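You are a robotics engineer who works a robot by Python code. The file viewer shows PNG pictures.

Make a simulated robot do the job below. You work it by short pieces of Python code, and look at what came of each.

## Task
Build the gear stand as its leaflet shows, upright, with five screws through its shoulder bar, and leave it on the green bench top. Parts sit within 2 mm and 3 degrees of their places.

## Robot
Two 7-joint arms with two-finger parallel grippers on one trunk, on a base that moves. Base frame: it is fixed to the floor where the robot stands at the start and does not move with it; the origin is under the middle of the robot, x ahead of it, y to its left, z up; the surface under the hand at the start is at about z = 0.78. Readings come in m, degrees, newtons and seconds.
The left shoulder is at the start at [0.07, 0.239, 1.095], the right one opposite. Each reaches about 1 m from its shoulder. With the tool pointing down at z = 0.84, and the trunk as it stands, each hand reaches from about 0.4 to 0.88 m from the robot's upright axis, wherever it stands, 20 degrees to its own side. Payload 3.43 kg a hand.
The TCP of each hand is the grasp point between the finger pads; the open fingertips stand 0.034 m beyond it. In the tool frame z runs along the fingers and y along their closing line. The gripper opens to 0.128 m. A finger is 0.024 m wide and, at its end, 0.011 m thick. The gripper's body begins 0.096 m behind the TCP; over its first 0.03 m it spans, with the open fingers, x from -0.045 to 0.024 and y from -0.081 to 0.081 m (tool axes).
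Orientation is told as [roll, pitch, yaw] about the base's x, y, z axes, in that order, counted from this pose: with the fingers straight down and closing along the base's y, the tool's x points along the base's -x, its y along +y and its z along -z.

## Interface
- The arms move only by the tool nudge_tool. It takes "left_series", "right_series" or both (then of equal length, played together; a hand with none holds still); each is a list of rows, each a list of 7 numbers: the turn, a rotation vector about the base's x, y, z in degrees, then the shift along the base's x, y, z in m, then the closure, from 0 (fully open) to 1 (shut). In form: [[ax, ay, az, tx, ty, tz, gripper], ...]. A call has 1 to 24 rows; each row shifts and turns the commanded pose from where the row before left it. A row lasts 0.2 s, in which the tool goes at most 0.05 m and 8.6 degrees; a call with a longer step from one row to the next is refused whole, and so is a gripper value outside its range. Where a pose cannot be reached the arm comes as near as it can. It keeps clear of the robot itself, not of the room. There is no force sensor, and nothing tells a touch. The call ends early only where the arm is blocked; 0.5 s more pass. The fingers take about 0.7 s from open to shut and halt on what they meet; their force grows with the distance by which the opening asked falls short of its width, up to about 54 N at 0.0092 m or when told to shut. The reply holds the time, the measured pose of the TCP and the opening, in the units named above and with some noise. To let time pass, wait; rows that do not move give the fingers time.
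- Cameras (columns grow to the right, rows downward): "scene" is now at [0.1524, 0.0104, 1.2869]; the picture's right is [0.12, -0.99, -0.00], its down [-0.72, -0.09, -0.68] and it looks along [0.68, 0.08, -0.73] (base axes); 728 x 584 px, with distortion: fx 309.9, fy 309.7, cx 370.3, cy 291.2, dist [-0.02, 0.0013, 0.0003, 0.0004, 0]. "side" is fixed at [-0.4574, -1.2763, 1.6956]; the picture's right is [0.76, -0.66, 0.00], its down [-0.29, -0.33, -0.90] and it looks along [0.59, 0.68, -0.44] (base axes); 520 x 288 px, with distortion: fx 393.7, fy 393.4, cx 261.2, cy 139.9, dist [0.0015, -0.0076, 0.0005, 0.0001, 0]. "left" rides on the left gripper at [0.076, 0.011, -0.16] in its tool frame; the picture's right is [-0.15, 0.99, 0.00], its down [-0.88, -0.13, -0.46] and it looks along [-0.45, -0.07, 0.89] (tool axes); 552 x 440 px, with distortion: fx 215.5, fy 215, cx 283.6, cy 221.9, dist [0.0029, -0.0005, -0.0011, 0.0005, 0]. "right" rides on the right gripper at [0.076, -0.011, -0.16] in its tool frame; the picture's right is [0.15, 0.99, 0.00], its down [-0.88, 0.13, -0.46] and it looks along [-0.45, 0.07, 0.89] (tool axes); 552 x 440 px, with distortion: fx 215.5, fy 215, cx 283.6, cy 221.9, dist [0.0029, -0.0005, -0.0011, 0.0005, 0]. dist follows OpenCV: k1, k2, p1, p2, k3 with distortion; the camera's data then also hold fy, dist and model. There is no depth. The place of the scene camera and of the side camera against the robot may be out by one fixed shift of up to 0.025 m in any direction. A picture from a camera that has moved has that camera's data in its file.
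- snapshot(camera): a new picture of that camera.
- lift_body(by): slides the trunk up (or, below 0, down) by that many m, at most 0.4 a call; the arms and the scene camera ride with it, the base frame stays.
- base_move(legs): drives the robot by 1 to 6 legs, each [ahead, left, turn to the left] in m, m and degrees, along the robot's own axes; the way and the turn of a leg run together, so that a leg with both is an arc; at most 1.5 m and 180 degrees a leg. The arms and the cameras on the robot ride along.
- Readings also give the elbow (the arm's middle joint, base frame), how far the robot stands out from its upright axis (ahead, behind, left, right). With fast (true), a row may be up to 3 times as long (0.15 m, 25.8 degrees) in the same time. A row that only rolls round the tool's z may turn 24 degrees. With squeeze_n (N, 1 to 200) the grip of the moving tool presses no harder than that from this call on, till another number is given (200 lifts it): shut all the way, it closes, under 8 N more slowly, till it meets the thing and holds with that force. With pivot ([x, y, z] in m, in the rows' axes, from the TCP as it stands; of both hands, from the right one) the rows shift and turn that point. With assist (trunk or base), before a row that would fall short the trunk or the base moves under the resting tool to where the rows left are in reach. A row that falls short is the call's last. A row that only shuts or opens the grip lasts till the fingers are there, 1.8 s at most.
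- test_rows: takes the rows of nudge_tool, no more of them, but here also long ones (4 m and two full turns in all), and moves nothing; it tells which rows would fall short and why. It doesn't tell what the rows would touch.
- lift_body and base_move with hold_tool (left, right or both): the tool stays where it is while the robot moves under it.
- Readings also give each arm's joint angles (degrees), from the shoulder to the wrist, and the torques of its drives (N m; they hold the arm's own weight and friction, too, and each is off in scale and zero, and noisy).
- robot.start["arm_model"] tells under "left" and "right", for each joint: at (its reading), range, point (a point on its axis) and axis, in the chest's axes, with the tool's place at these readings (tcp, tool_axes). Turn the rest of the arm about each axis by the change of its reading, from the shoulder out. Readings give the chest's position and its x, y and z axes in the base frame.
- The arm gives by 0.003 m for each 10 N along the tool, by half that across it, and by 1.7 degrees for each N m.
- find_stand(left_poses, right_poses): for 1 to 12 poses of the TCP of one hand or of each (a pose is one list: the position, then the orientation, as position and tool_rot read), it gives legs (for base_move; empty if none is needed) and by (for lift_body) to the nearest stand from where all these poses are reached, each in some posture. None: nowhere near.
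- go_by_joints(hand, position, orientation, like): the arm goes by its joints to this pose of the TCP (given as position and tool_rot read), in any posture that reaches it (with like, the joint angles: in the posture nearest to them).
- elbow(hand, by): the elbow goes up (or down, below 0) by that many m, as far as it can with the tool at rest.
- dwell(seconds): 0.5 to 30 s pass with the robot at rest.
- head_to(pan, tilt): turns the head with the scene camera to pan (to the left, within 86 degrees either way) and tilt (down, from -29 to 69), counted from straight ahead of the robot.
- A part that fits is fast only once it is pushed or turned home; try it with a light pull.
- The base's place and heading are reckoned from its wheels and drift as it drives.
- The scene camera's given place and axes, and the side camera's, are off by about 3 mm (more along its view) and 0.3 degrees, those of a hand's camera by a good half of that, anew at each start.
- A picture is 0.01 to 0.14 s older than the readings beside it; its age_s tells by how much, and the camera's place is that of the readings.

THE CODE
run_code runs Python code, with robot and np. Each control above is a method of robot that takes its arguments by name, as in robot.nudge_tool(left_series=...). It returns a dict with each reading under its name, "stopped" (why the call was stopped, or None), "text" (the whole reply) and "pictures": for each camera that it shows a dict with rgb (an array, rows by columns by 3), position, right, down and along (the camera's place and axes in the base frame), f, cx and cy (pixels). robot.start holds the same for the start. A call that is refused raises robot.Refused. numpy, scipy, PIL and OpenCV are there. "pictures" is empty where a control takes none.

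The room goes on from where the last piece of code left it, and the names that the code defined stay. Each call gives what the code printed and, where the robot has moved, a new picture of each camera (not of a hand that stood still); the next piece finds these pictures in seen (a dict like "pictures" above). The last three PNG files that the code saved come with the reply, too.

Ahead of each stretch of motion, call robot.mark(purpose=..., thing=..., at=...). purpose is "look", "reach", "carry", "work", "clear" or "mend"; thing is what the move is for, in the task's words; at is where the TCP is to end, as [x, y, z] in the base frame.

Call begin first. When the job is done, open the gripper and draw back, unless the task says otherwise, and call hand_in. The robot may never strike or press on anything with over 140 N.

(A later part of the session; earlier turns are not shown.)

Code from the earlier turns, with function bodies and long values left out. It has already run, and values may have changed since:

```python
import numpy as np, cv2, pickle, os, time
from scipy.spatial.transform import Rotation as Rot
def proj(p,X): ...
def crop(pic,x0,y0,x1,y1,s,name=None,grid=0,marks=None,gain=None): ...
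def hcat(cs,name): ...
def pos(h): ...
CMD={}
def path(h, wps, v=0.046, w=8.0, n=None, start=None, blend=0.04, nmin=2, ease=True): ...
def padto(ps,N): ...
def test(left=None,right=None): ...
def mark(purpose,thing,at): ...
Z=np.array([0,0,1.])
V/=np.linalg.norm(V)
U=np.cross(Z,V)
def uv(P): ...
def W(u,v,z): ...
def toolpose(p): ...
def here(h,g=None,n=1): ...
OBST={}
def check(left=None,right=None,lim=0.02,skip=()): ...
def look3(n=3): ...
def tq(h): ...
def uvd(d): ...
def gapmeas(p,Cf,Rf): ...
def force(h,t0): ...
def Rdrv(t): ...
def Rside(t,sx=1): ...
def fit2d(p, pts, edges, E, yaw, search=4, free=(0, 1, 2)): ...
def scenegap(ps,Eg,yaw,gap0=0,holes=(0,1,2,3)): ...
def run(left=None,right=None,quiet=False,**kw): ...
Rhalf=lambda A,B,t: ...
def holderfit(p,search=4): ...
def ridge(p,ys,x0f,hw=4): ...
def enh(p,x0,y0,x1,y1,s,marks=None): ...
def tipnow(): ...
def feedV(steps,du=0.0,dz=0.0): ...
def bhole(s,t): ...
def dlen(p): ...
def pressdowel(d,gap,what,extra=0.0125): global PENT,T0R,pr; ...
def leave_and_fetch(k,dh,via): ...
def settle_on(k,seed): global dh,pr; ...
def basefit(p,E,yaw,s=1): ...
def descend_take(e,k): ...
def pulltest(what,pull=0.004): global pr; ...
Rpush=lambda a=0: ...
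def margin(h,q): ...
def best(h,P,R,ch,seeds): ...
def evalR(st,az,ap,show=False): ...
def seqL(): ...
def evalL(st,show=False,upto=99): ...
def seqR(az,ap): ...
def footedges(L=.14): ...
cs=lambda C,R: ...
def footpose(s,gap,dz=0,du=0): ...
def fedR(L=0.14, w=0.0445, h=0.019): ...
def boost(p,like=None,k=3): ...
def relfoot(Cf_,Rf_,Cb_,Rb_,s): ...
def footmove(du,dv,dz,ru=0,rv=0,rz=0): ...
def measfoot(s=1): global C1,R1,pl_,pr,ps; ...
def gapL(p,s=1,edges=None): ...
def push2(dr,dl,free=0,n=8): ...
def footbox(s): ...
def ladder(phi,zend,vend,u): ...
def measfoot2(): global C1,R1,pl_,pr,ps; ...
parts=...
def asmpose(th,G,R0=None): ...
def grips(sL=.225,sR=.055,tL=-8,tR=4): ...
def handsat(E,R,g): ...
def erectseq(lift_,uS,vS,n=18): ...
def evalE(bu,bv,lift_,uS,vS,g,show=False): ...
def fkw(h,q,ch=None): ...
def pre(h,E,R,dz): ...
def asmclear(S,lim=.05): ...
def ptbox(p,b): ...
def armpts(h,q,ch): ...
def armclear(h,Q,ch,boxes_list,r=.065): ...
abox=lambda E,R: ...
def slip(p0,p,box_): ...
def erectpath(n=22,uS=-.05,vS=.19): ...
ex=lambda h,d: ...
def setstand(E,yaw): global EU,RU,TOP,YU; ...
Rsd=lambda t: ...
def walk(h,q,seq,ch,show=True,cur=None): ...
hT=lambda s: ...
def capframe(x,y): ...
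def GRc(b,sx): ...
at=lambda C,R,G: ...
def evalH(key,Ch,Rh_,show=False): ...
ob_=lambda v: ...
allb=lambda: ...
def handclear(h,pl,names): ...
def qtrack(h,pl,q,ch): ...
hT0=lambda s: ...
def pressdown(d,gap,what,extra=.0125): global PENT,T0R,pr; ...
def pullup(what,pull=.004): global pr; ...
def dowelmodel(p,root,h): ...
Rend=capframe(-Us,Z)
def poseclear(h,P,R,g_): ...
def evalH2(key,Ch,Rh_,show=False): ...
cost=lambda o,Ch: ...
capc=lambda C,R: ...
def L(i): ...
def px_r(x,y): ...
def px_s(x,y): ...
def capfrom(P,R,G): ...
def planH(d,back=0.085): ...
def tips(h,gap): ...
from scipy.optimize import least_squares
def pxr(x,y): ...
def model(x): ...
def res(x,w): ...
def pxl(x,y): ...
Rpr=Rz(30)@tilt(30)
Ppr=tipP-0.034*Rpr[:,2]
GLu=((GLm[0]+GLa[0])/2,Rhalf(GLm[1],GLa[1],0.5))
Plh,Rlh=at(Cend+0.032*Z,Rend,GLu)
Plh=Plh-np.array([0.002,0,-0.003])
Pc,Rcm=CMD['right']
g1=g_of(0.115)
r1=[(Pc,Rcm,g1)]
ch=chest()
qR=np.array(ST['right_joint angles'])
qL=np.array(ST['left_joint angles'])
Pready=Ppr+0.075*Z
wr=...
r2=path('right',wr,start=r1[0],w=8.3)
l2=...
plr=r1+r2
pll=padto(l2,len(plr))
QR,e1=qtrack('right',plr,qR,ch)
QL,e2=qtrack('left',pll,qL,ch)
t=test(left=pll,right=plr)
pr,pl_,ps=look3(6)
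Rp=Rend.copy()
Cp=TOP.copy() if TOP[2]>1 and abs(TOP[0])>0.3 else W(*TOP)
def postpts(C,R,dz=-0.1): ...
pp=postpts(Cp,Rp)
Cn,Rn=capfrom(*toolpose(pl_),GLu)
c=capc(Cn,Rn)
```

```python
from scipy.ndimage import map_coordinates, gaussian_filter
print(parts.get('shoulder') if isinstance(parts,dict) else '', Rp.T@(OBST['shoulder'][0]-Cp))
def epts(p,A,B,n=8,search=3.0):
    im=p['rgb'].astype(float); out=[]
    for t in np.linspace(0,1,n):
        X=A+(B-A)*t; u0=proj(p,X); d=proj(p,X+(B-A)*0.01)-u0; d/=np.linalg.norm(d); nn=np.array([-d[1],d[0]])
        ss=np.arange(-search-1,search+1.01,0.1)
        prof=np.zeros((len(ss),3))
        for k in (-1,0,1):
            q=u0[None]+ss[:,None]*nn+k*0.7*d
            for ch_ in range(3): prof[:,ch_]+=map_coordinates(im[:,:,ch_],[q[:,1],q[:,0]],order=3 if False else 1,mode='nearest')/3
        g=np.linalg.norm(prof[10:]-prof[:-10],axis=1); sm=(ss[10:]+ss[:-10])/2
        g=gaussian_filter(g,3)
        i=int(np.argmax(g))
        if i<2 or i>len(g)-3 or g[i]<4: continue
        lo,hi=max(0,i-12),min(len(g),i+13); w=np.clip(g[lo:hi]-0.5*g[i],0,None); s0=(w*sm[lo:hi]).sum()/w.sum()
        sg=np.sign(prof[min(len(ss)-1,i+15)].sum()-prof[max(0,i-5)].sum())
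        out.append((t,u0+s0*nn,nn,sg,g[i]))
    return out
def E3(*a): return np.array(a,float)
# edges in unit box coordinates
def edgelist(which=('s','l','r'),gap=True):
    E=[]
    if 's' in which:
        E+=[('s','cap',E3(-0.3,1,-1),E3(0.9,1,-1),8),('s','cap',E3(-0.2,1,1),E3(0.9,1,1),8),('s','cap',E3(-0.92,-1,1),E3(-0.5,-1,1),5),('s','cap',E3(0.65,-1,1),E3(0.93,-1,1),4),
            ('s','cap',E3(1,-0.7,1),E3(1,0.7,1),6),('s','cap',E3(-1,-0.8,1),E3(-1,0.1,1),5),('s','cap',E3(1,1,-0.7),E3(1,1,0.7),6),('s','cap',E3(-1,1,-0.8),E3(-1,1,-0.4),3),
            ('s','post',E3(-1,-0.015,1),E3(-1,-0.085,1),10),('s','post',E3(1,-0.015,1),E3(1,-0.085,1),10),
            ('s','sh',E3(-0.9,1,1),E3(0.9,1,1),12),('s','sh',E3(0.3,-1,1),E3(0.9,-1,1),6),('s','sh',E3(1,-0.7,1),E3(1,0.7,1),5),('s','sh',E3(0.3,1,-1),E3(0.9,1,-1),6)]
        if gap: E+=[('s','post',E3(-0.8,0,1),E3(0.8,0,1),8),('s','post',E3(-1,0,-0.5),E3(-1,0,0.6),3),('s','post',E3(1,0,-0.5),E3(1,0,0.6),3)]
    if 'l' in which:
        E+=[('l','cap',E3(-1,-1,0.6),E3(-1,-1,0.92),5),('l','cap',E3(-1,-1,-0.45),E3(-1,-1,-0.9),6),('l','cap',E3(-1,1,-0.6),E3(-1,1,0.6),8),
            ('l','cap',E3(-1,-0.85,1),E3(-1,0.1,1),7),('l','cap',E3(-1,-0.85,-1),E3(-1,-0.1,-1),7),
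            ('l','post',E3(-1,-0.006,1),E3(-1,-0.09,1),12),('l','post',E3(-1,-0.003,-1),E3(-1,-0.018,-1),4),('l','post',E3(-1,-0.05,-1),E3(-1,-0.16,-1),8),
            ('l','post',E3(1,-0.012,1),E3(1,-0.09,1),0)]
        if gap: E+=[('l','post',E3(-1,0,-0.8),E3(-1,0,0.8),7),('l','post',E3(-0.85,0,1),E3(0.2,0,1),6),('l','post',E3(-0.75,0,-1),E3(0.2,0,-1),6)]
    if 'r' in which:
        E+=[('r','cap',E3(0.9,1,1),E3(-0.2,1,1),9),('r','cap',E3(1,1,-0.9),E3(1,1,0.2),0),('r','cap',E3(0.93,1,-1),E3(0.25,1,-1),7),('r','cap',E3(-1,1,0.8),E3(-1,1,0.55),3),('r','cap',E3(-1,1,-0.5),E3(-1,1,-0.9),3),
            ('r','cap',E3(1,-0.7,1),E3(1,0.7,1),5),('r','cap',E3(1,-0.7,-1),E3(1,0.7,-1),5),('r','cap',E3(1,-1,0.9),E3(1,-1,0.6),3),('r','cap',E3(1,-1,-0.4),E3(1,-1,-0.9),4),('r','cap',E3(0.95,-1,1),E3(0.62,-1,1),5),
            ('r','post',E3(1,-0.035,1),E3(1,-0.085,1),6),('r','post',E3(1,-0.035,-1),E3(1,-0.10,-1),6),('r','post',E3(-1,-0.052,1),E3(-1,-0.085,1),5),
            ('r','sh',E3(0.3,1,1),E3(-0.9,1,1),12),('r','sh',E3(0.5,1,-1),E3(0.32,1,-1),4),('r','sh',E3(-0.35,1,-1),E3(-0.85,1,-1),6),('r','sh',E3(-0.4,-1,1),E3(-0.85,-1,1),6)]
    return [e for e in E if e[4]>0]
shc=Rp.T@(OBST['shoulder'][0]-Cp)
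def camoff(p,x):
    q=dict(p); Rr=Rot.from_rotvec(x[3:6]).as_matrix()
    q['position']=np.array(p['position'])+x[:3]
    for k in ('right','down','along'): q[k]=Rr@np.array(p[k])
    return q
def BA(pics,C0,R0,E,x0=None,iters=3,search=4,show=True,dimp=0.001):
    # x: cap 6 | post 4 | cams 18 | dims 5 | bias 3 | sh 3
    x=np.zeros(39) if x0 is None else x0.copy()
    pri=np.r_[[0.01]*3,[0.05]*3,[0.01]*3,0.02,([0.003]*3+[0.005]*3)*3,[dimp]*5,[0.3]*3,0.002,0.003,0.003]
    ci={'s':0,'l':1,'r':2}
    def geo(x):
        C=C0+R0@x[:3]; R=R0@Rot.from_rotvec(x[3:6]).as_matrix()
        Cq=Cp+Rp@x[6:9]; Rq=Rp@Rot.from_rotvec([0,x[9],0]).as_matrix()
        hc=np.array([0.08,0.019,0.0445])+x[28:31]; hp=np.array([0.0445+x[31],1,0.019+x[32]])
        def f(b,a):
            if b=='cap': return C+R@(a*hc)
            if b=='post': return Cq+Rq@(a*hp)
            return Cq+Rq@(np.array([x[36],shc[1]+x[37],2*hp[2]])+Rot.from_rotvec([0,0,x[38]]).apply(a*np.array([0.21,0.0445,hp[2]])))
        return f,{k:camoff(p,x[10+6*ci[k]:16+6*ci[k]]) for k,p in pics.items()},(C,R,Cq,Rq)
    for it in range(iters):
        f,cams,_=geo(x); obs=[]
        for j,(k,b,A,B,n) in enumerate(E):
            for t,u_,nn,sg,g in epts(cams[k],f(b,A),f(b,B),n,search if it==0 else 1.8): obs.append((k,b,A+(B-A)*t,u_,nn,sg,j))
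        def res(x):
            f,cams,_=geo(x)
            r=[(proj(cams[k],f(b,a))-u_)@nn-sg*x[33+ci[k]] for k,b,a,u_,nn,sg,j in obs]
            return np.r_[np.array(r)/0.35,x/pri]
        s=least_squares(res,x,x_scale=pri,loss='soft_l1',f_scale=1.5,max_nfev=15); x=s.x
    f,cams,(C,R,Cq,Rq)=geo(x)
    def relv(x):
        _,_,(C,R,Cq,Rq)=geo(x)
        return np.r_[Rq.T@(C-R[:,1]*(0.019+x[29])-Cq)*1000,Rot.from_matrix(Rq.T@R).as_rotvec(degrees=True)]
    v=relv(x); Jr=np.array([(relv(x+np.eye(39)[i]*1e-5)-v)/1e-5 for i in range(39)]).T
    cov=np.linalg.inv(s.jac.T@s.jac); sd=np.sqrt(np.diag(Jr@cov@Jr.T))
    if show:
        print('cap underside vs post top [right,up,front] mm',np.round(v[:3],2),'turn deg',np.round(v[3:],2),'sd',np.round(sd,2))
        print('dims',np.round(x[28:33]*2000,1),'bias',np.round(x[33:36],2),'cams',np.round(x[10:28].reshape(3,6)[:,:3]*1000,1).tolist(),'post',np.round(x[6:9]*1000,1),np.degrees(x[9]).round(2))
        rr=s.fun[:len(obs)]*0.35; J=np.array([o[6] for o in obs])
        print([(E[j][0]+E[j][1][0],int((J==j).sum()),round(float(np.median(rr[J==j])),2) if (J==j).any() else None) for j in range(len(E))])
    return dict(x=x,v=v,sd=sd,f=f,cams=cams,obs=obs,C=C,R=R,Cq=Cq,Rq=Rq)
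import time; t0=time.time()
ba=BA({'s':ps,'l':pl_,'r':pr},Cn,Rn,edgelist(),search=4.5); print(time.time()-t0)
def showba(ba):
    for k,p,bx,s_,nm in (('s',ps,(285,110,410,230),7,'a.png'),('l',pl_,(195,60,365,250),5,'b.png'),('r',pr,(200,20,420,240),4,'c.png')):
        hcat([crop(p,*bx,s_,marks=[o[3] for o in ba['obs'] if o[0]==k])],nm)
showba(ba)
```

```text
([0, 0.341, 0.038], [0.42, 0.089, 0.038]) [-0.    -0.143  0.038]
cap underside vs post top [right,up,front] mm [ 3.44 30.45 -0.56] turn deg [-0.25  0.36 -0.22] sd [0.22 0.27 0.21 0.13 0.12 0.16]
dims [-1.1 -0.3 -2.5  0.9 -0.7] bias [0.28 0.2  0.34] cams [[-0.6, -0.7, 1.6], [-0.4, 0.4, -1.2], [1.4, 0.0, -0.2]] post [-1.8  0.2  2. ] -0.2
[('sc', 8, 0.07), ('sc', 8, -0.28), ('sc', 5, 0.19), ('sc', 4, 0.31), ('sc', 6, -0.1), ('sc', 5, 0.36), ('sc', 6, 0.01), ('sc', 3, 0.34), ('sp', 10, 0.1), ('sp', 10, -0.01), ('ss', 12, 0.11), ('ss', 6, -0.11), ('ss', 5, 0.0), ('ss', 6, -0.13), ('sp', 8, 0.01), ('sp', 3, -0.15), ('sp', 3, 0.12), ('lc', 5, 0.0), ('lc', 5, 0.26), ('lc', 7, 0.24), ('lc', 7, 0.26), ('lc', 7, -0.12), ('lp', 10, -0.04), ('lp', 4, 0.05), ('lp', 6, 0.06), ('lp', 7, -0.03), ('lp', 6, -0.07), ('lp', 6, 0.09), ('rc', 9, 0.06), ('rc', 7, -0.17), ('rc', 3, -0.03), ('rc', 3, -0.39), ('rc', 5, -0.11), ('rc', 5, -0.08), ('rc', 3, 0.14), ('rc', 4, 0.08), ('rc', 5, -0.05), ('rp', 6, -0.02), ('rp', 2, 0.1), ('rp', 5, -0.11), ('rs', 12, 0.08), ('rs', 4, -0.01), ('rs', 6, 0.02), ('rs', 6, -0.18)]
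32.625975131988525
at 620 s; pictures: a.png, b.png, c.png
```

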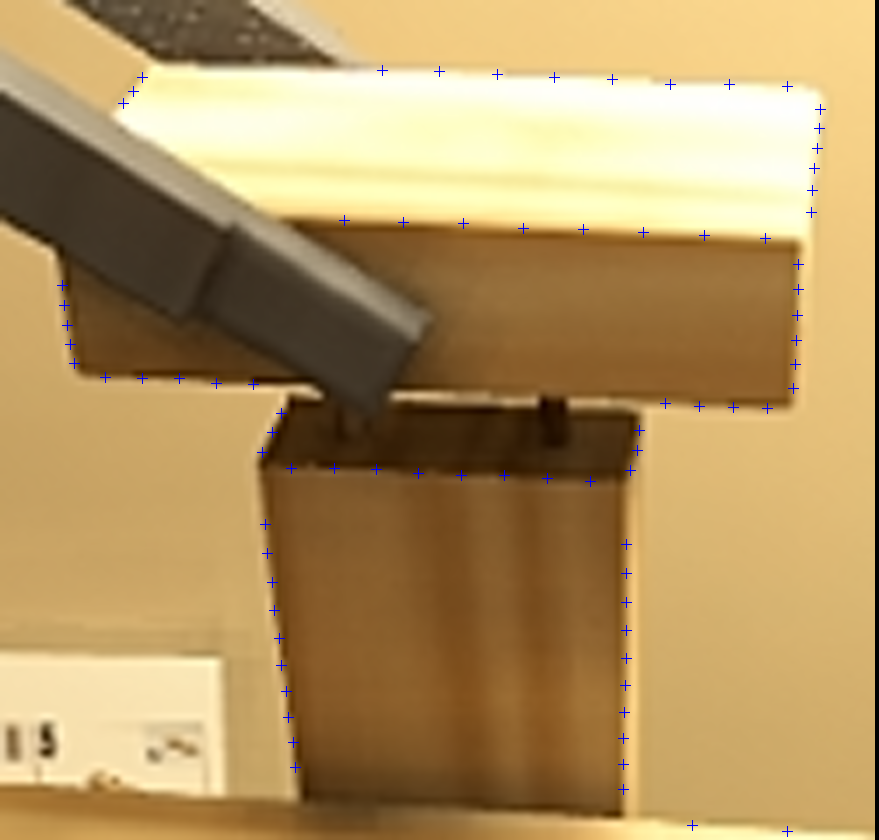

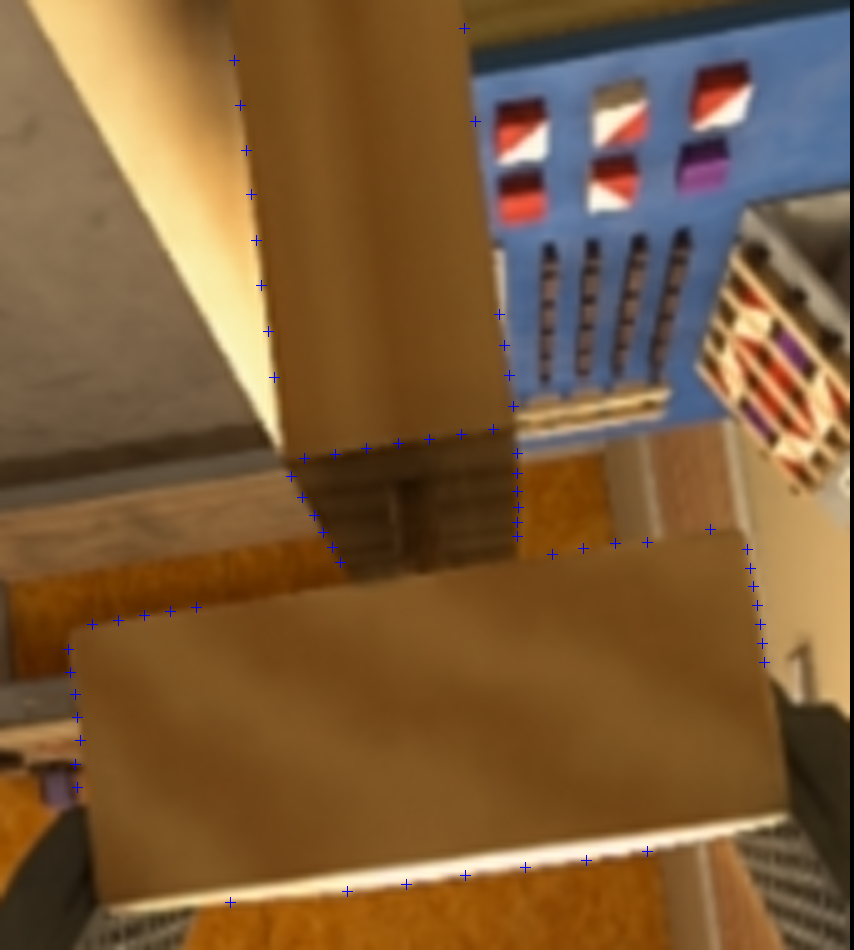

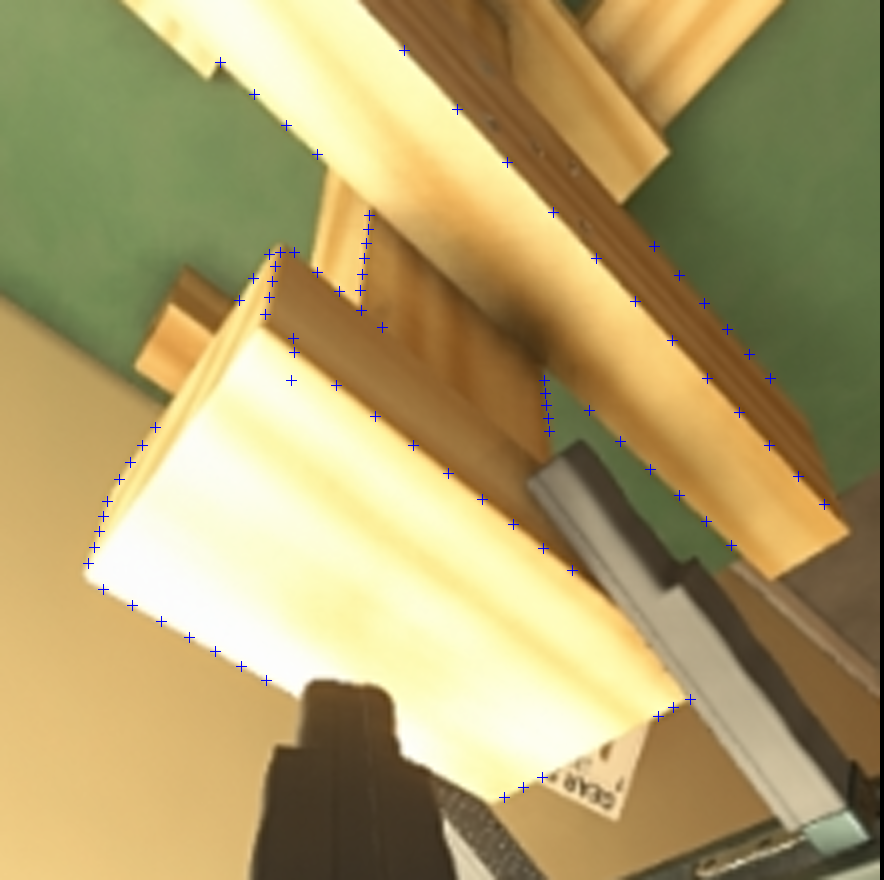

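```python
_el=edgelist
def edgelist(which=('s','l','r'),gap=True):
    E=_el(which,gap); out=[]
    for e in E:
        if e[0]=='r' and e[1]=='post' and e[2][0]==1 and e[2][2]==-1: e=('r','post',E3(1,-0.135,-1),E3(1,-0.175,-1),5)
        if e[0]=='r' and e[1]=='post' and e[2][0]==1 and e[2][2]==1: e=('r','post',E3(1,-0.05,1),E3(1,-0.088,1),5)
        out.append(e)
    return out
ba=BA({'s':ps,'l':pl_,'r':pr},Cn,Rn,edgelist(),x0=ba['x'],iters=1,search=2.5)
def corr(ba,gap,rot_=1.0):
    v=ba['v']; Rq=ba['Rq']
    piv=ba['C']-ba['R'][:,1]*0.019
    dRr=Rot.from_rotvec(-rot_*Rq@v[3:],degrees=True).as_matrix()
    d=Rq@np.array([-v[0],gap-v[1],-v[2]])/1000
    P,R=CMD['left']; Pm=pos('left')
    return P+d+(dRr-np.eye(3))@(Pm-piv),dRr@R
P1,R1=corr(ba,19.0)
print(np.round(uvd(P1-CMD['left'][0])*1000,1))
Pr1=CMD['right'][0]-0.025*Z
pll=path('left',[(P1,R1,1.0)],n=3); plr=path('right',[(Pr1,Rpr,1.0)],n=3)
check(left=pll,right=plr,lim=0.025)
```

```text
cap underside vs post top [right,up,front] mm [ 3.5  30.7  -0.46] turn deg [-0.19  0.2  -0.12] sd [0.23 0.27 0.21 0.14 0.12 0.16]
dims [-1.1 -0.4 -2.2  0.7 -0.5] bias [0.23 0.26 0.28] cams [[-0.6, -0.9, 1.8], [-0.2, 0.2, -1.7], [1.1, 0.6, 0.2]] post [-1.2 -0.4  1.7] -0.09
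[('sc', 8, 0.01), ('sc', 8, -0.29), ('sc', 5, 0.18), ('sc', 4, 0.29), ('sc', 6, -0.06), ('sc', 5, 0.37), ('sc', 6, 0.07), ('sc', 3, 0.25), ('sp', 10, 0.07), ('sp', 10, 0.01), ('ss', 12, 0.12), ('ss', 6, -0.1), ('ss', 5, -0.01), ('ss', 6, -0.09), ('sp', 8, 0.05), ('sp', 3, -0.17), ('sp', 3, 0.17), ('lc', 5, 0.08), ('lc', 5, 0.33), ('lc', 6, 0.45), ('lc', 7, 0.32), ('lc', 7, -0.11), ('lp', 11, -0.05), ('lp', 4, 0.01), ('lp', 6, 0.04), ('lp', 7, -0.07), ('lp', 6, -0.12), ('lp', 6, 0.1), ('rc', 9, 0.11), ('rc', 7, -0.21), ('rc', 3, -0.01), ('rc', 3, -0.37), ('rc', 4, 0.09), ('rc', 5, -0.0), ('rc', 3, 0.03), ('rc', 4, 0.0), ('rc', 5, -0.13), ('rp', 5, 0.2), ('rp', 5, -0.41), ('rp', 5, 0.1), ('rs', 12, 0.11), ('rs', 4, 0.02), ('rs', 6, 0.04), ('rs', 6, -0.2)]
[  3.5  -0.4 -11.8]
rows 3 near: l.cap/td1 7@2, l.cap/td2 7@2, l.cap/r.tip-1 21@2, l.cap/r.tip+1 21@2, l.cap/post 23@2, l.tip+1/post 24@1
at 620 s; pictures: none, as the robot has not moved
```

```python
mark('carry','cap',P1)
GLb=(ba['R'].T@(toolpose(pl_)[0]-ba['C']),ba['R'].T@toolpose(pl_)[1])
r=run(left=pll,right=plr)
time.sleep(0.5)
def meas(gap=True,E=None,search=3):
    global pr,pl_,ps,ba
    pr,pl_,ps=look3(5)
    Cn,Rn=capfrom(*toolpose(pl_),GLb)
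    x0=ba['x'].copy(); x0[:6]=0
    ba=BA({'s':ps,'l':pl_,'r':pr},Cn,Rn,E or edgelist(gap=gap),x0=x0,iters=2,search=search)
E=[e for e in edgelist() if not (e[0]=='l' and e[1]=='post' and e[2][1]==0 and e[2][0]!=e[3][0])]
E+=[('l','post',E3(-0.88,0,1),E3(-0.5,0,1),3),('l','post',E3(-0.8,0,-1),E3(-0.5,0,-1),3)]
E=[e for e in E if not (e[0]=='s' and e[1]=='post' and e[2][1]==0 and e[2][2]!=e[3][2])]
meas(E=E); showba(ba)
print(tq('left'),tq('right'))
```

```text
left [0.5847 0.0238 1.383 ] [0.1, -59.2, -83.6] gap 0.0886 err mm [ 1.5 -0.9 -3. ] deg [0.1 0.  0. ] q [116.3, 47.7, -114.5, 92.3, -18.2, 52.9, 108.7]
right [ 0.5801 -0.044   1.4558] [0.2, -30.1, 36.7] gap 0.0002 err mm [ 2.  -1.6 -0.1] deg [0.2 0.  0.1] q [108.4, 12.2, -73.4, 92.8, 85.5, -90.3, 51.5]
t 620.8 chest [-0.0326, -0.1813, 1.3998] base [-0.036, -0.1864, 5.9]
cap underside vs post top [right,up,front] mm [ 0.02 18.56  0.42] turn deg [ 0.11  0.21 -0.01] sd [0.24 0.27 0.21 0.14 0.13 0.16]
dims [-1.  -0.1 -2.1  0.6 -0.5] bias [0.23 0.17 0.26] cams [[-0.6, -0.6, 1.4], [-0.2, -0.4, -1.8], [0.8, 1.0, 0.3]] post [-1.4 -0.3  0.9] 0.01
[('sc', 8, -0.03), ('sc', 8, -0.32), ('sc', 5, 0.19), ('sc', 4, 0.35), ('sc', 6, -0.01), ('sc', 5, 0.33), ('sc', 6, 0.14), ('sc', 3, 0.3), ('sp', 10, -0.01), ('sp', 10, -0.0), ('ss', 12, 0.11), ('ss', 6, -0.1), ('ss', 5, 0.03), ('ss', 6, -0.09), ('sp', 8, 0.12), ('lc', 5, 0.14), ('lc', 5, 0.38), ('lc', 5, 0.31), ('lc', 7, 0.3), ('lc', 7, -0.06), ('lp', 12, -0.01), ('lp', 4, 0.01), ('lp', 7, 0.09), ('lp', 7, -0.09), ('rc', 9, 0.09), ('rc', 7, -0.21), ('rc', 3, -0.07), ('rc', 3, -0.41), ('rc', 5, 0.07), ('rc', 5, -0.07), ('rc', 3, 0.08), ('rc', 4, 0.04), ('rc', 4, -0.11), ('rp', 5, 0.21), ('rp', 5, -0.39), ('rp', 5, 0.16), ('rs', 12, 0.12), ('rs', 4, -0.05), ('rs', 6, 0.05), ('rs', 6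, -0.16), ('lp', 3, -0.13), ('lp', 3, -0.16)]
[25.72 -5.5  14.95 -1.28  1.55 -0.21  0.13] [26.41 -0.6   8.65 -1.77 -0.54  0.45  0.17]
at 621 s; pictures: scene, right, left, side, a.png, b.png, c.png
```

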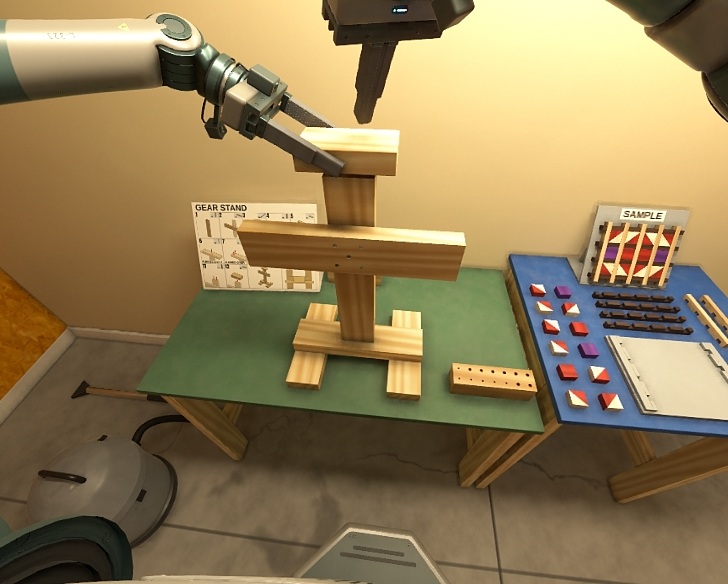

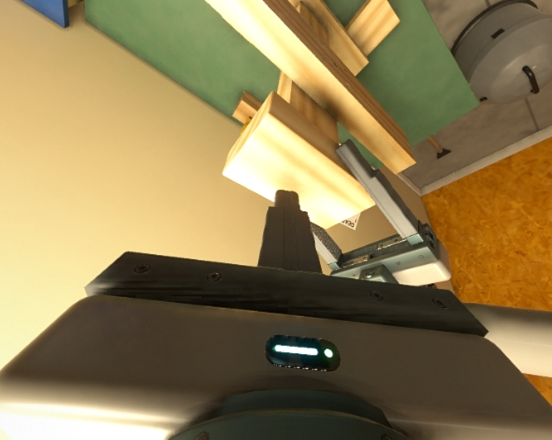

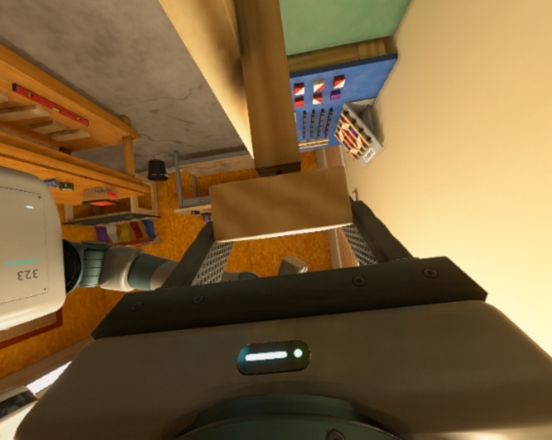

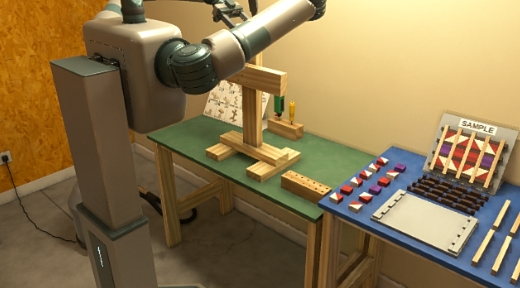

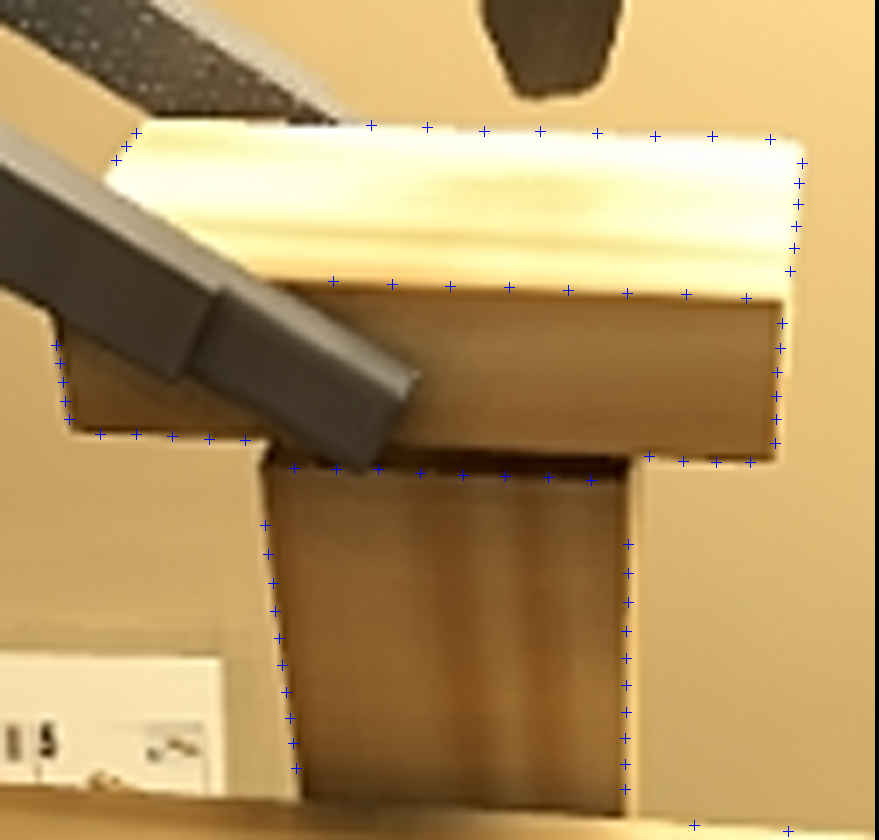

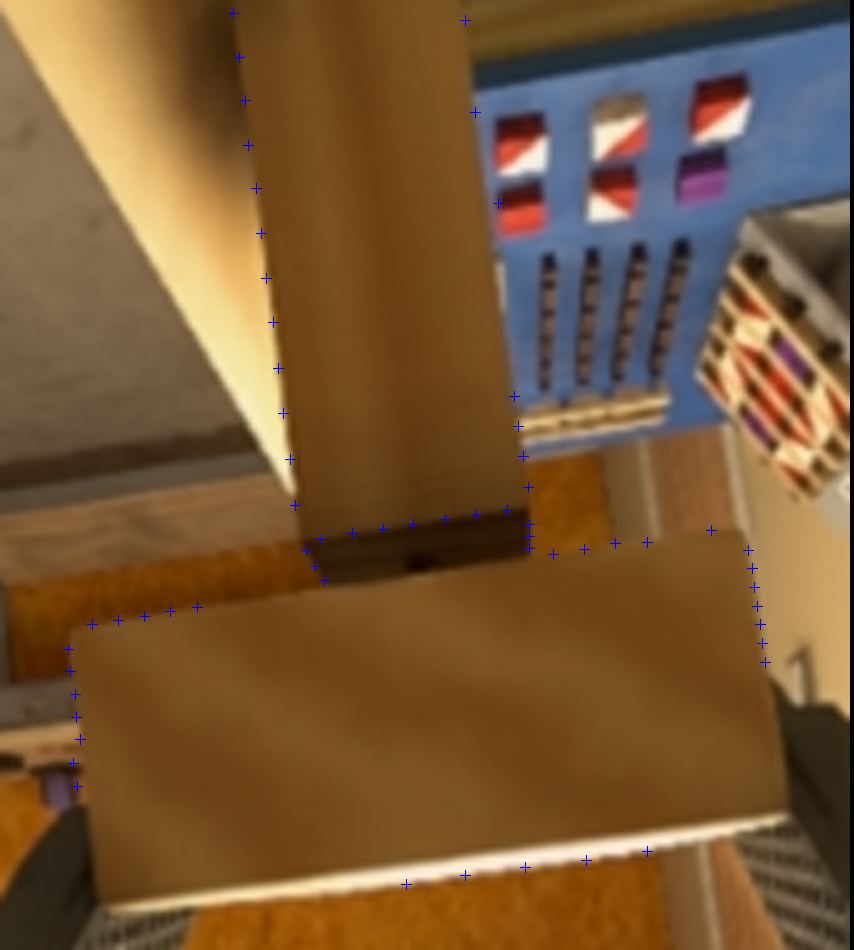

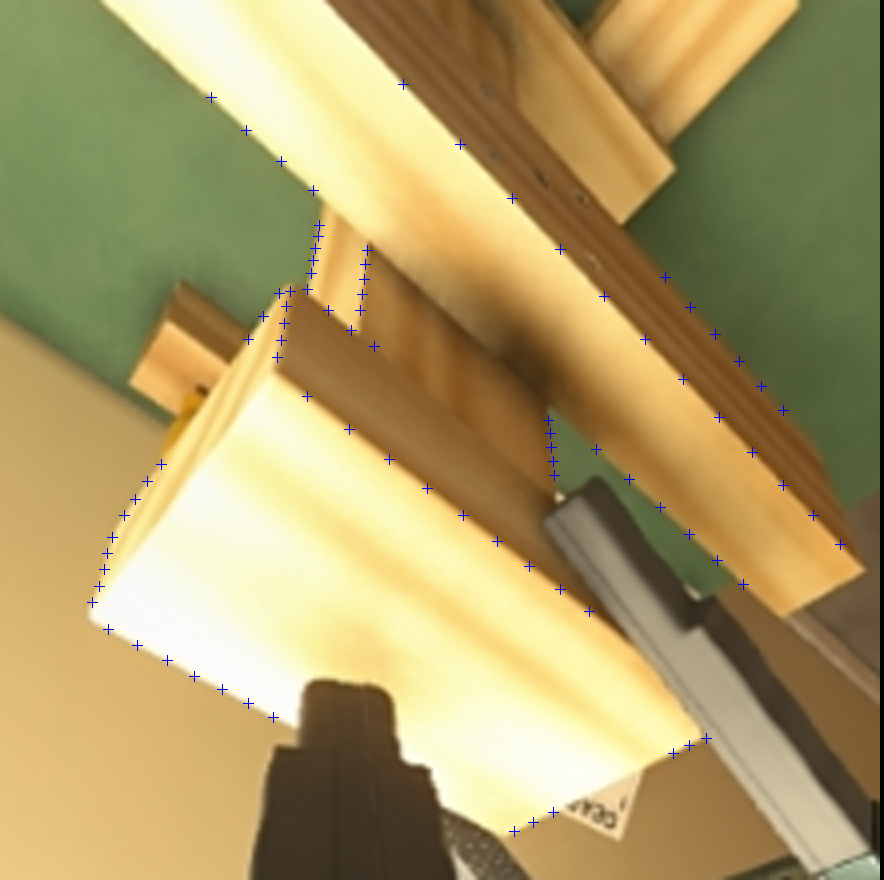

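```python
TL0=tq('left').copy(); TR0=tq('right').copy(); PL0=pos('left').copy(); CL0=CMD['left'][0].copy(); ba0=ba
def tiprel():
    P,R=toolpose(ba['cams']['r'])
    lo=[ba['R'].T@(P+R@np.array([sx*0.012,sy*0.011,0.034])-ba['C']) for sx in (-1,1) for sy in (-1,1)]
    return np.round((np.array(lo)-[0,0.019,0])*1000,1)
print(tiprel())
P1=CMD['left'][0]+Rp@np.array([0,-0.010,-0.0004])
pll=path('left',[(P1,CMD['left'][1],1.0)],n=4); plr=path('right',[(CMD['right'][0]-0.012*Z,Rpr,1.0)],n=4)
mark('work','cap',P1)
r=run(left=pll,right=plr)
time.sleep(0.3)
print(force('left',TL0),np.round(uvd(pos('left')-PL0)*1000,1))
E2=[e for e in E if not (e[0]=='s' and e[1]=='post' and e[2][1]==0) and not (e[0]=='l' and e[1]=='post' and e[2][1]==0 and e[2][0]!=e[3][0])]
meas(E=E2); print(tiprel())
hcat([crop(ps,285,110,410,230,6),crop(pl_,225,130,325,210,9)],'a.png')
```

```text
[[ 28.5  36.  -17.4]
 [  9.5  36.1  -6.3]
 [ 39.   24.1   0.5]
 [ 20.   24.2  11.7]]
left [0.5853 0.0233 1.378 ] [0.5, -59.6, -84.1] gap 0.0886 err mm [ 1.7 -1.5  2. ] deg [-0.3 -0.2 -0.1] q [115.3, 47.8, -114.1, 92.1, -18.1, 52.8, 107.7]
right [ 0.5793 -0.0436  1.4426] [0.3, -30.1, 36.7] gap 0.0002 err mm [ 1.2 -1.2 -1.3] deg [0.3 0.1 0.2] q [107.3, 12.5, -73.9, 93.9, 84.5, -89.6, 52.2]
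t 622.2 chest [-0.0323, -0.1814, 1.3999] base [-0.036, -0.1864, 5.9]
(array([ 0.4,  1.3, -7.7]), array([ 0.13, -0.01, -0.02])) [-0.6  0.5 -5. ]
cap underside vs post top [right,up,front] mm [-0.04 14.13 -0.37] turn deg [ 0.36 -0.12  0.49] sd [0.26 0.41 0.25 0.16 0.13 0.2 ]
dims [-0.5 -0.5 -1.8  0.4 -0.3] bias [0.19 0.27 0.19] cams [[-1.5, -0.1, 1.2], [0.2, 0.6, -2.0], [1.4, -0.5, 0.8]] post [-1.2 -1.2  1.3] 0.11
[('sc', 8, -0.0), ('sc', 8, -0.2), ('sc', 5, 0.29), ('sc', 4, 0.22), ('sc', 6, 0.09), ('sc', 5, 0.2), ('sc', 6, 0.26), ('sc', 3, 0.28), ('sp', 10, -0.07), ('sp', 10, 0.01), ('ss', 12, 0.11), ('ss', 6, -0.01), ('ss', 5, -0.06), ('ss', 6, -0.1), ('lc', 5, 0.06), ('lc', 6, 0.53), ('lc', 7, 0.42), ('lc', 7, 0.13), ('lc', 7, -0.05), ('lp', 12, 0.04), ('lp', 3, -0.17), ('lp', 8, 0.04), ('lp', 7, -0.04), ('rc', 9, 0.1), ('rc', 7, -0.2), ('rc', 3, 0.04), ('rc', 3, -0.27), ('rc', 4, 0.05), ('rc', 5, 0.02), ('rc', 3, 0.04), ('rc', 4, 0.03), ('rc', 5, -0.13), ('rp', 5, 0.16), ('rp', 5, -0.37), ('rp', 5, 0.12), ('rs', 12, 0.11), ('rs', 4, 0.0), ('rs', 6, 0.0), ('rs', 6, -0.17)]
[[ 27.7  28.5 -17.2]
 [  8.8  28.8  -6. ]
 [ 38.2  16.5   0.7]
 [ 19.2  16.8  11.9]]
at 622 s; pictures: scene, right, left, side, a.png
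```

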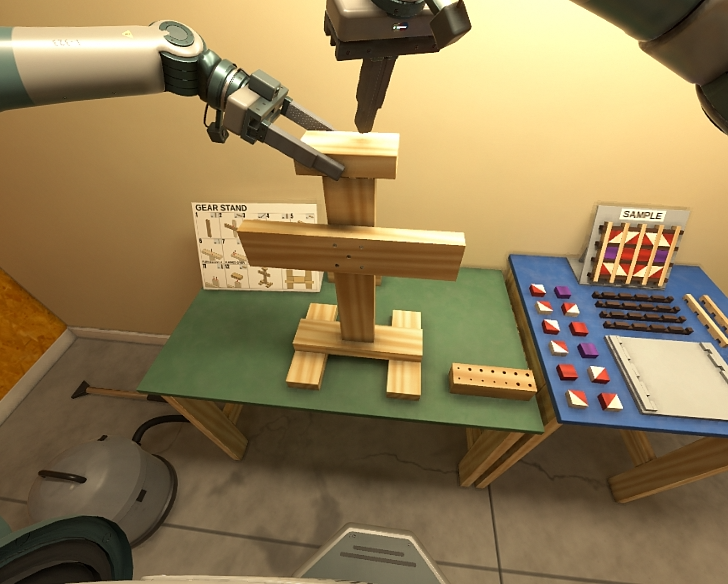

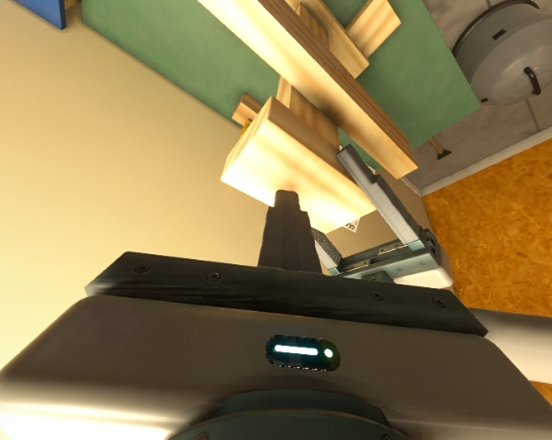

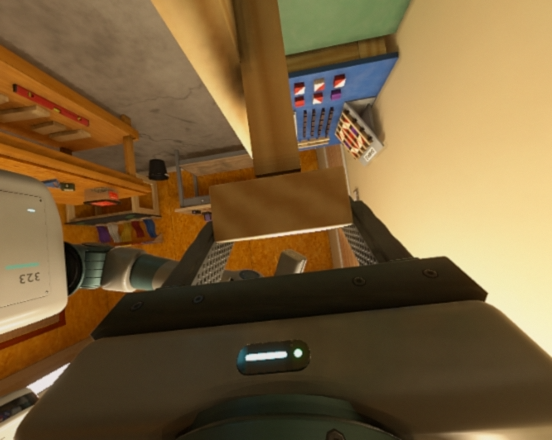

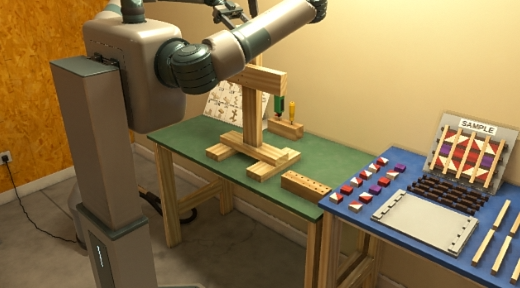

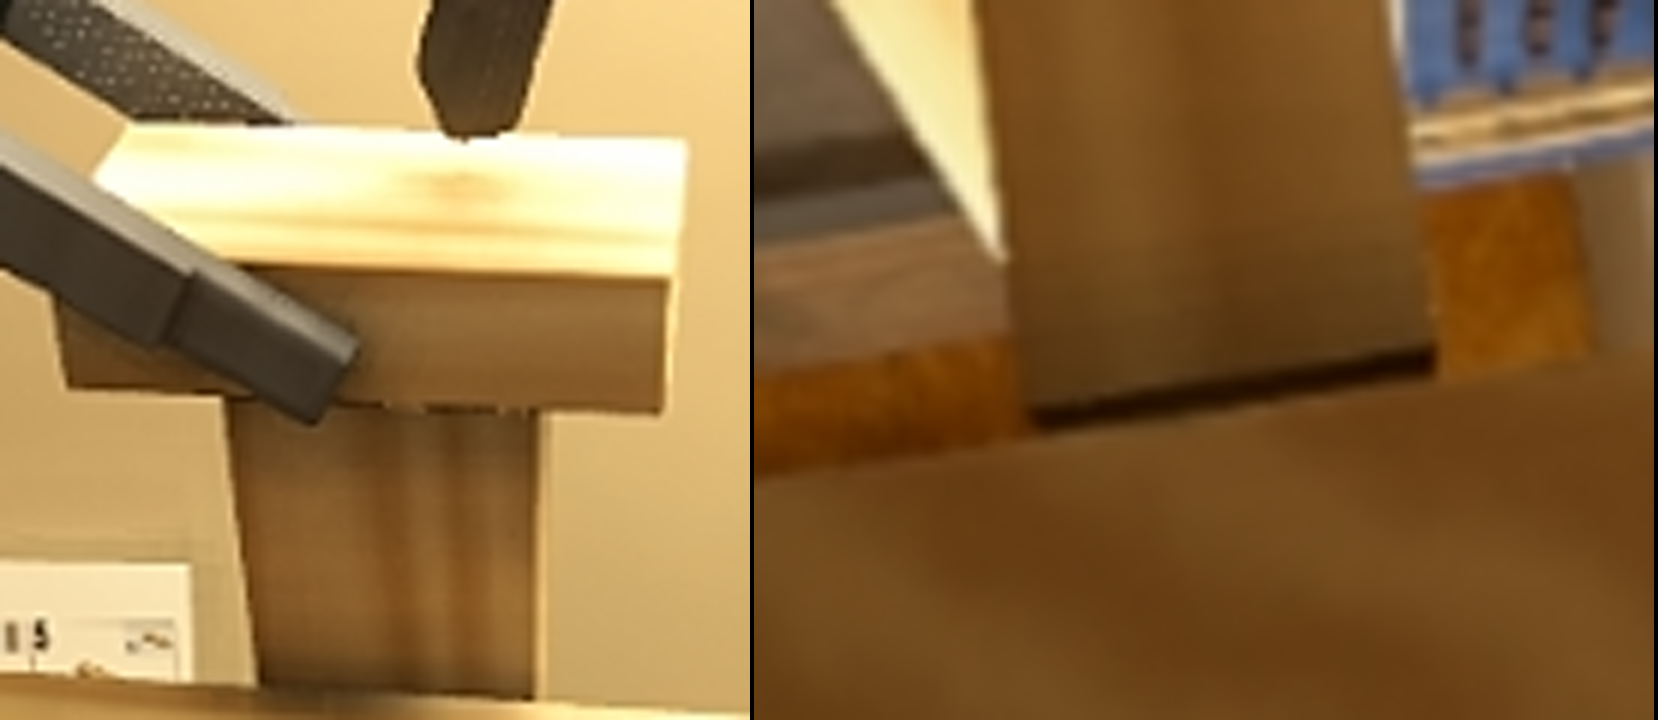

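```python
Pr_=CMD['right'][0]; Pl_=CMD['left'][0]; Rl_=CMD['left'][1]
hz=np.array([Rpr[0,2],Rpr[1,2],0]); hz/=np.linalg.norm(hz)
Pa=Pr_+Rp@np.array([-0.016,-0.011,-0.006])
Pb=Pa-0.0055*Z   # touch
Pc_=Pb-0.016*Z+0.001*hz
plr=path('right',[(Pa,Rpr,1.0)],n=2,ease=False)+[(Pb,Rpr,1.0)]
plr+=[(Pb+(Pc_-Pb)*k/4,Rpr,1.0) for k in (1,2,3,4)]
Pl2=Pl_-0.011*Z
pll=here('left',1.0,3)+[(Pl_+(Pl2-Pl_)*k/4,Rl_,1.0) for k in (1,2,3,4)]
check(left=pll[:2],right=plr[:2],lim=0.04)
TR0=tq('right').copy(); PRt=Pb.copy()
mark('work','cap',Pc_)
r=run(left=pll,right=plr)
time.sleep(0.3)
print('L',force('left',TL0),np.round(uvd(pos('left')-PL0)*1000,1)); print('R',force('right',TR0),np.round(uvd(pos('right')-PRt)*1000,1))
pr,pl_,ps=look3(3)
hcat([crop(ps,285,110,410,230,6),crop(pl_,225,130,325,210,9)],'a.png')
```

```text
rows 2 near: l.cap/td1 -3@0, l.cap/td2 -3@0, l.cap/r.tip-1 8@1, l.cap/r.tip+1 8@1, l.cap/post 13@0, l.tip+1/post 24@0, l.tip-1/post 27@0, l.fin-1/post 30@0, l.fin+1/post 30@0, l.tip+1/td1 39@0, l.fin+1/td1 39@0, l.tip+1/td2 39@0
left [0.5843 0.0232 1.3727] [0.8, -59.5, -84.6] gap 0.0886 err mm [ 0.7 -1.6  7.7] deg [-0.2 -0.4 -0.4] q [114.6, 47.7, -114.1, 91.8, -18.3, 52.6, 107.1]
right [ 0.5831 -0.0274  1.4199] [0.3, -30.9, 36.6] gap 0.0002 err mm [-0.1 -2.2  8.5] deg [ 0.7 -0.6  0.1] q [105.9, 11.1, -76.1, 93.7, 82.1, -87.0, 53.3]
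t 623.9 chest [-0.0358, -0.1815, 1.3997] base [-0.036, -0.1864, 5.9]
L (array([  1.7,   0.3, -18.2]), array([ 0.29, -0.03, -0.08])) [ -0.5  -0.5 -10.3]
R (array([ -0.8,  -1.9, -18.9]), array([-0.11, -0.05, -0.02])) [-1.7  0.6 -7.5]
at 624 s; pictures: scene, right, left, side, a.png
```

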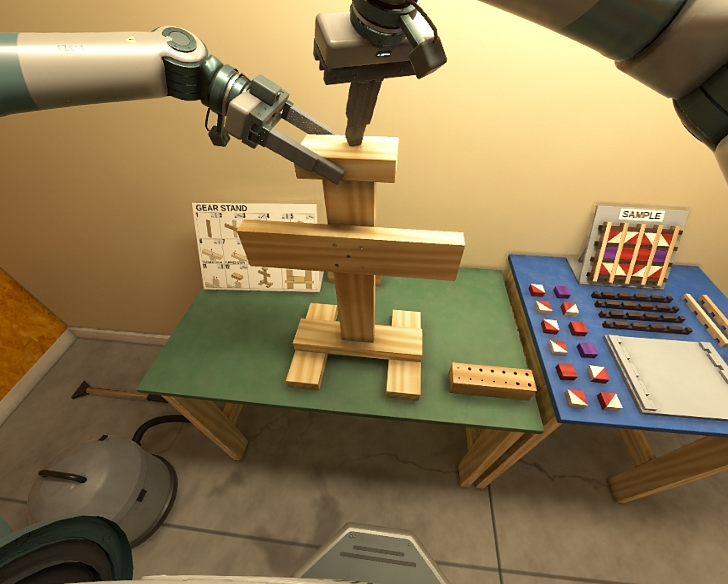

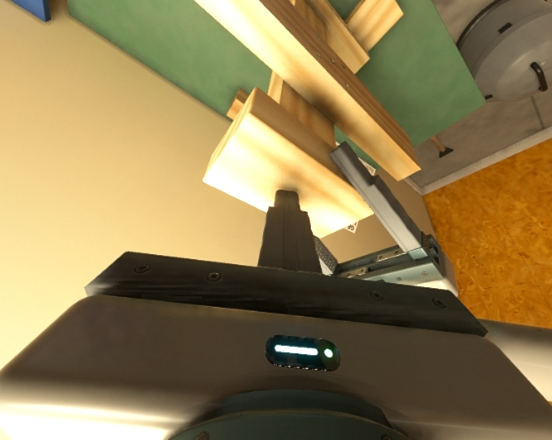

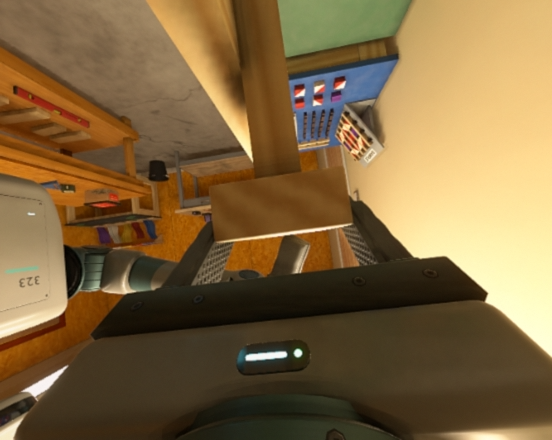

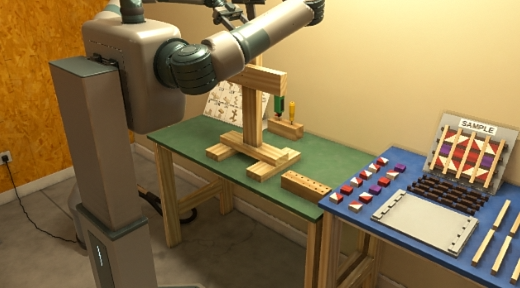

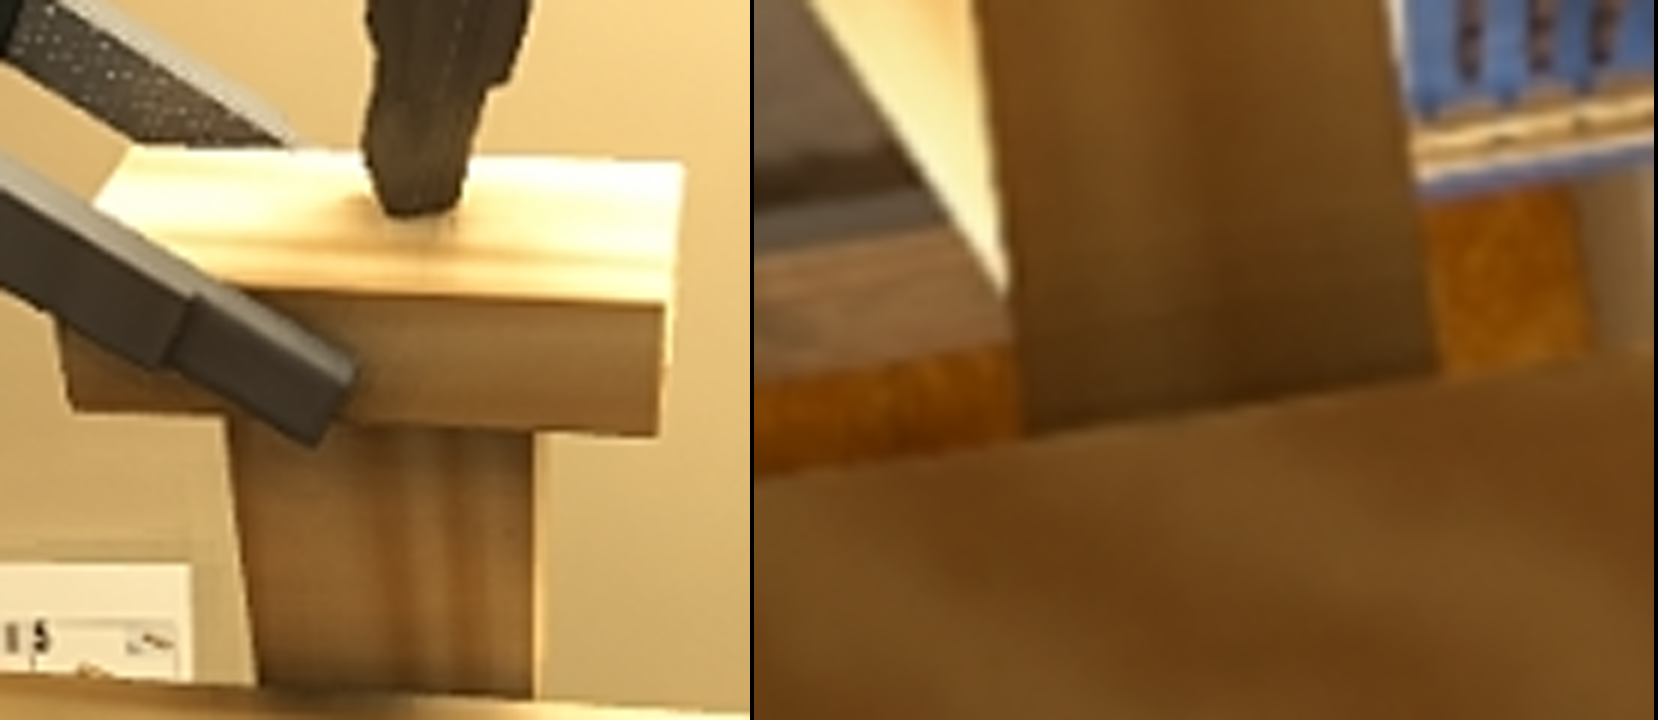

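```python
Pr_=CMD['right'][0]; Pl_=CMD['left'][0]
Pr2=Pr_-0.022*Z+0.001*V+0.001*U; Pl2=Pl_-0.0175*Z
n=6
plr=[(Pr_+(Pr2-Pr_)*k/n,Rpr,1.0) for k in range(1,n+1)]
pll=[(Pl_+(Pl2-Pl_)*k/n,Rl_,1.0) for k in range(1,n+1)]
mark('work','cap',Pr2)
r=run(left=pll,right=plr)
print(r['stopped'])
print('L',force('left',TL0),np.round(uvd(pos('left')-PL0)*1000,1)); print('R',force('right',TR0),np.round(uvd(pos('right')-PRt)*1000,1))
pr,pl_,ps=look3(3)
hcat([crop(ps,285,110,410,230,6),crop(pl_,195,130,365,260,5)],'a.png')
```

```text
left [0.585  0.0227 1.3644] [0.9, -59.5, -84.7] gap 0.0886 err mm [ 1.4 -2.1 16.9] deg [-0.2 -0.4 -0.4] q [113.5, 47.6, -114.0, 91.3, -18.4, 52.6, 106.3]
right [ 0.5821 -0.0277  1.4124] [0.2, -32.2, 36.5] gap 0.0002 err mm [-1.9 -3.6 23. ] deg [ 1.4 -1.7 -0.1] q [104.8, 11.5, -76.4, 95.0, 80.1, -85.9, 54.1]
t 625.3 chest [-0.0409, -0.1833, 1.4004] base [-0.036, -0.1864, 5.9]
None
L (array([ -0.3,  -2.8, -39.2]), array([-0.12, -0.24,  0.27])) [ -1.1   0.2 -18.6]
R (array([ -0.3,  -4.7, -46.1]), array([0.01, 0.2 , 0.12])) [ -1.8  -0.5 -15. ]
at 625 s; pictures: scene, right, left, side, a.png
```

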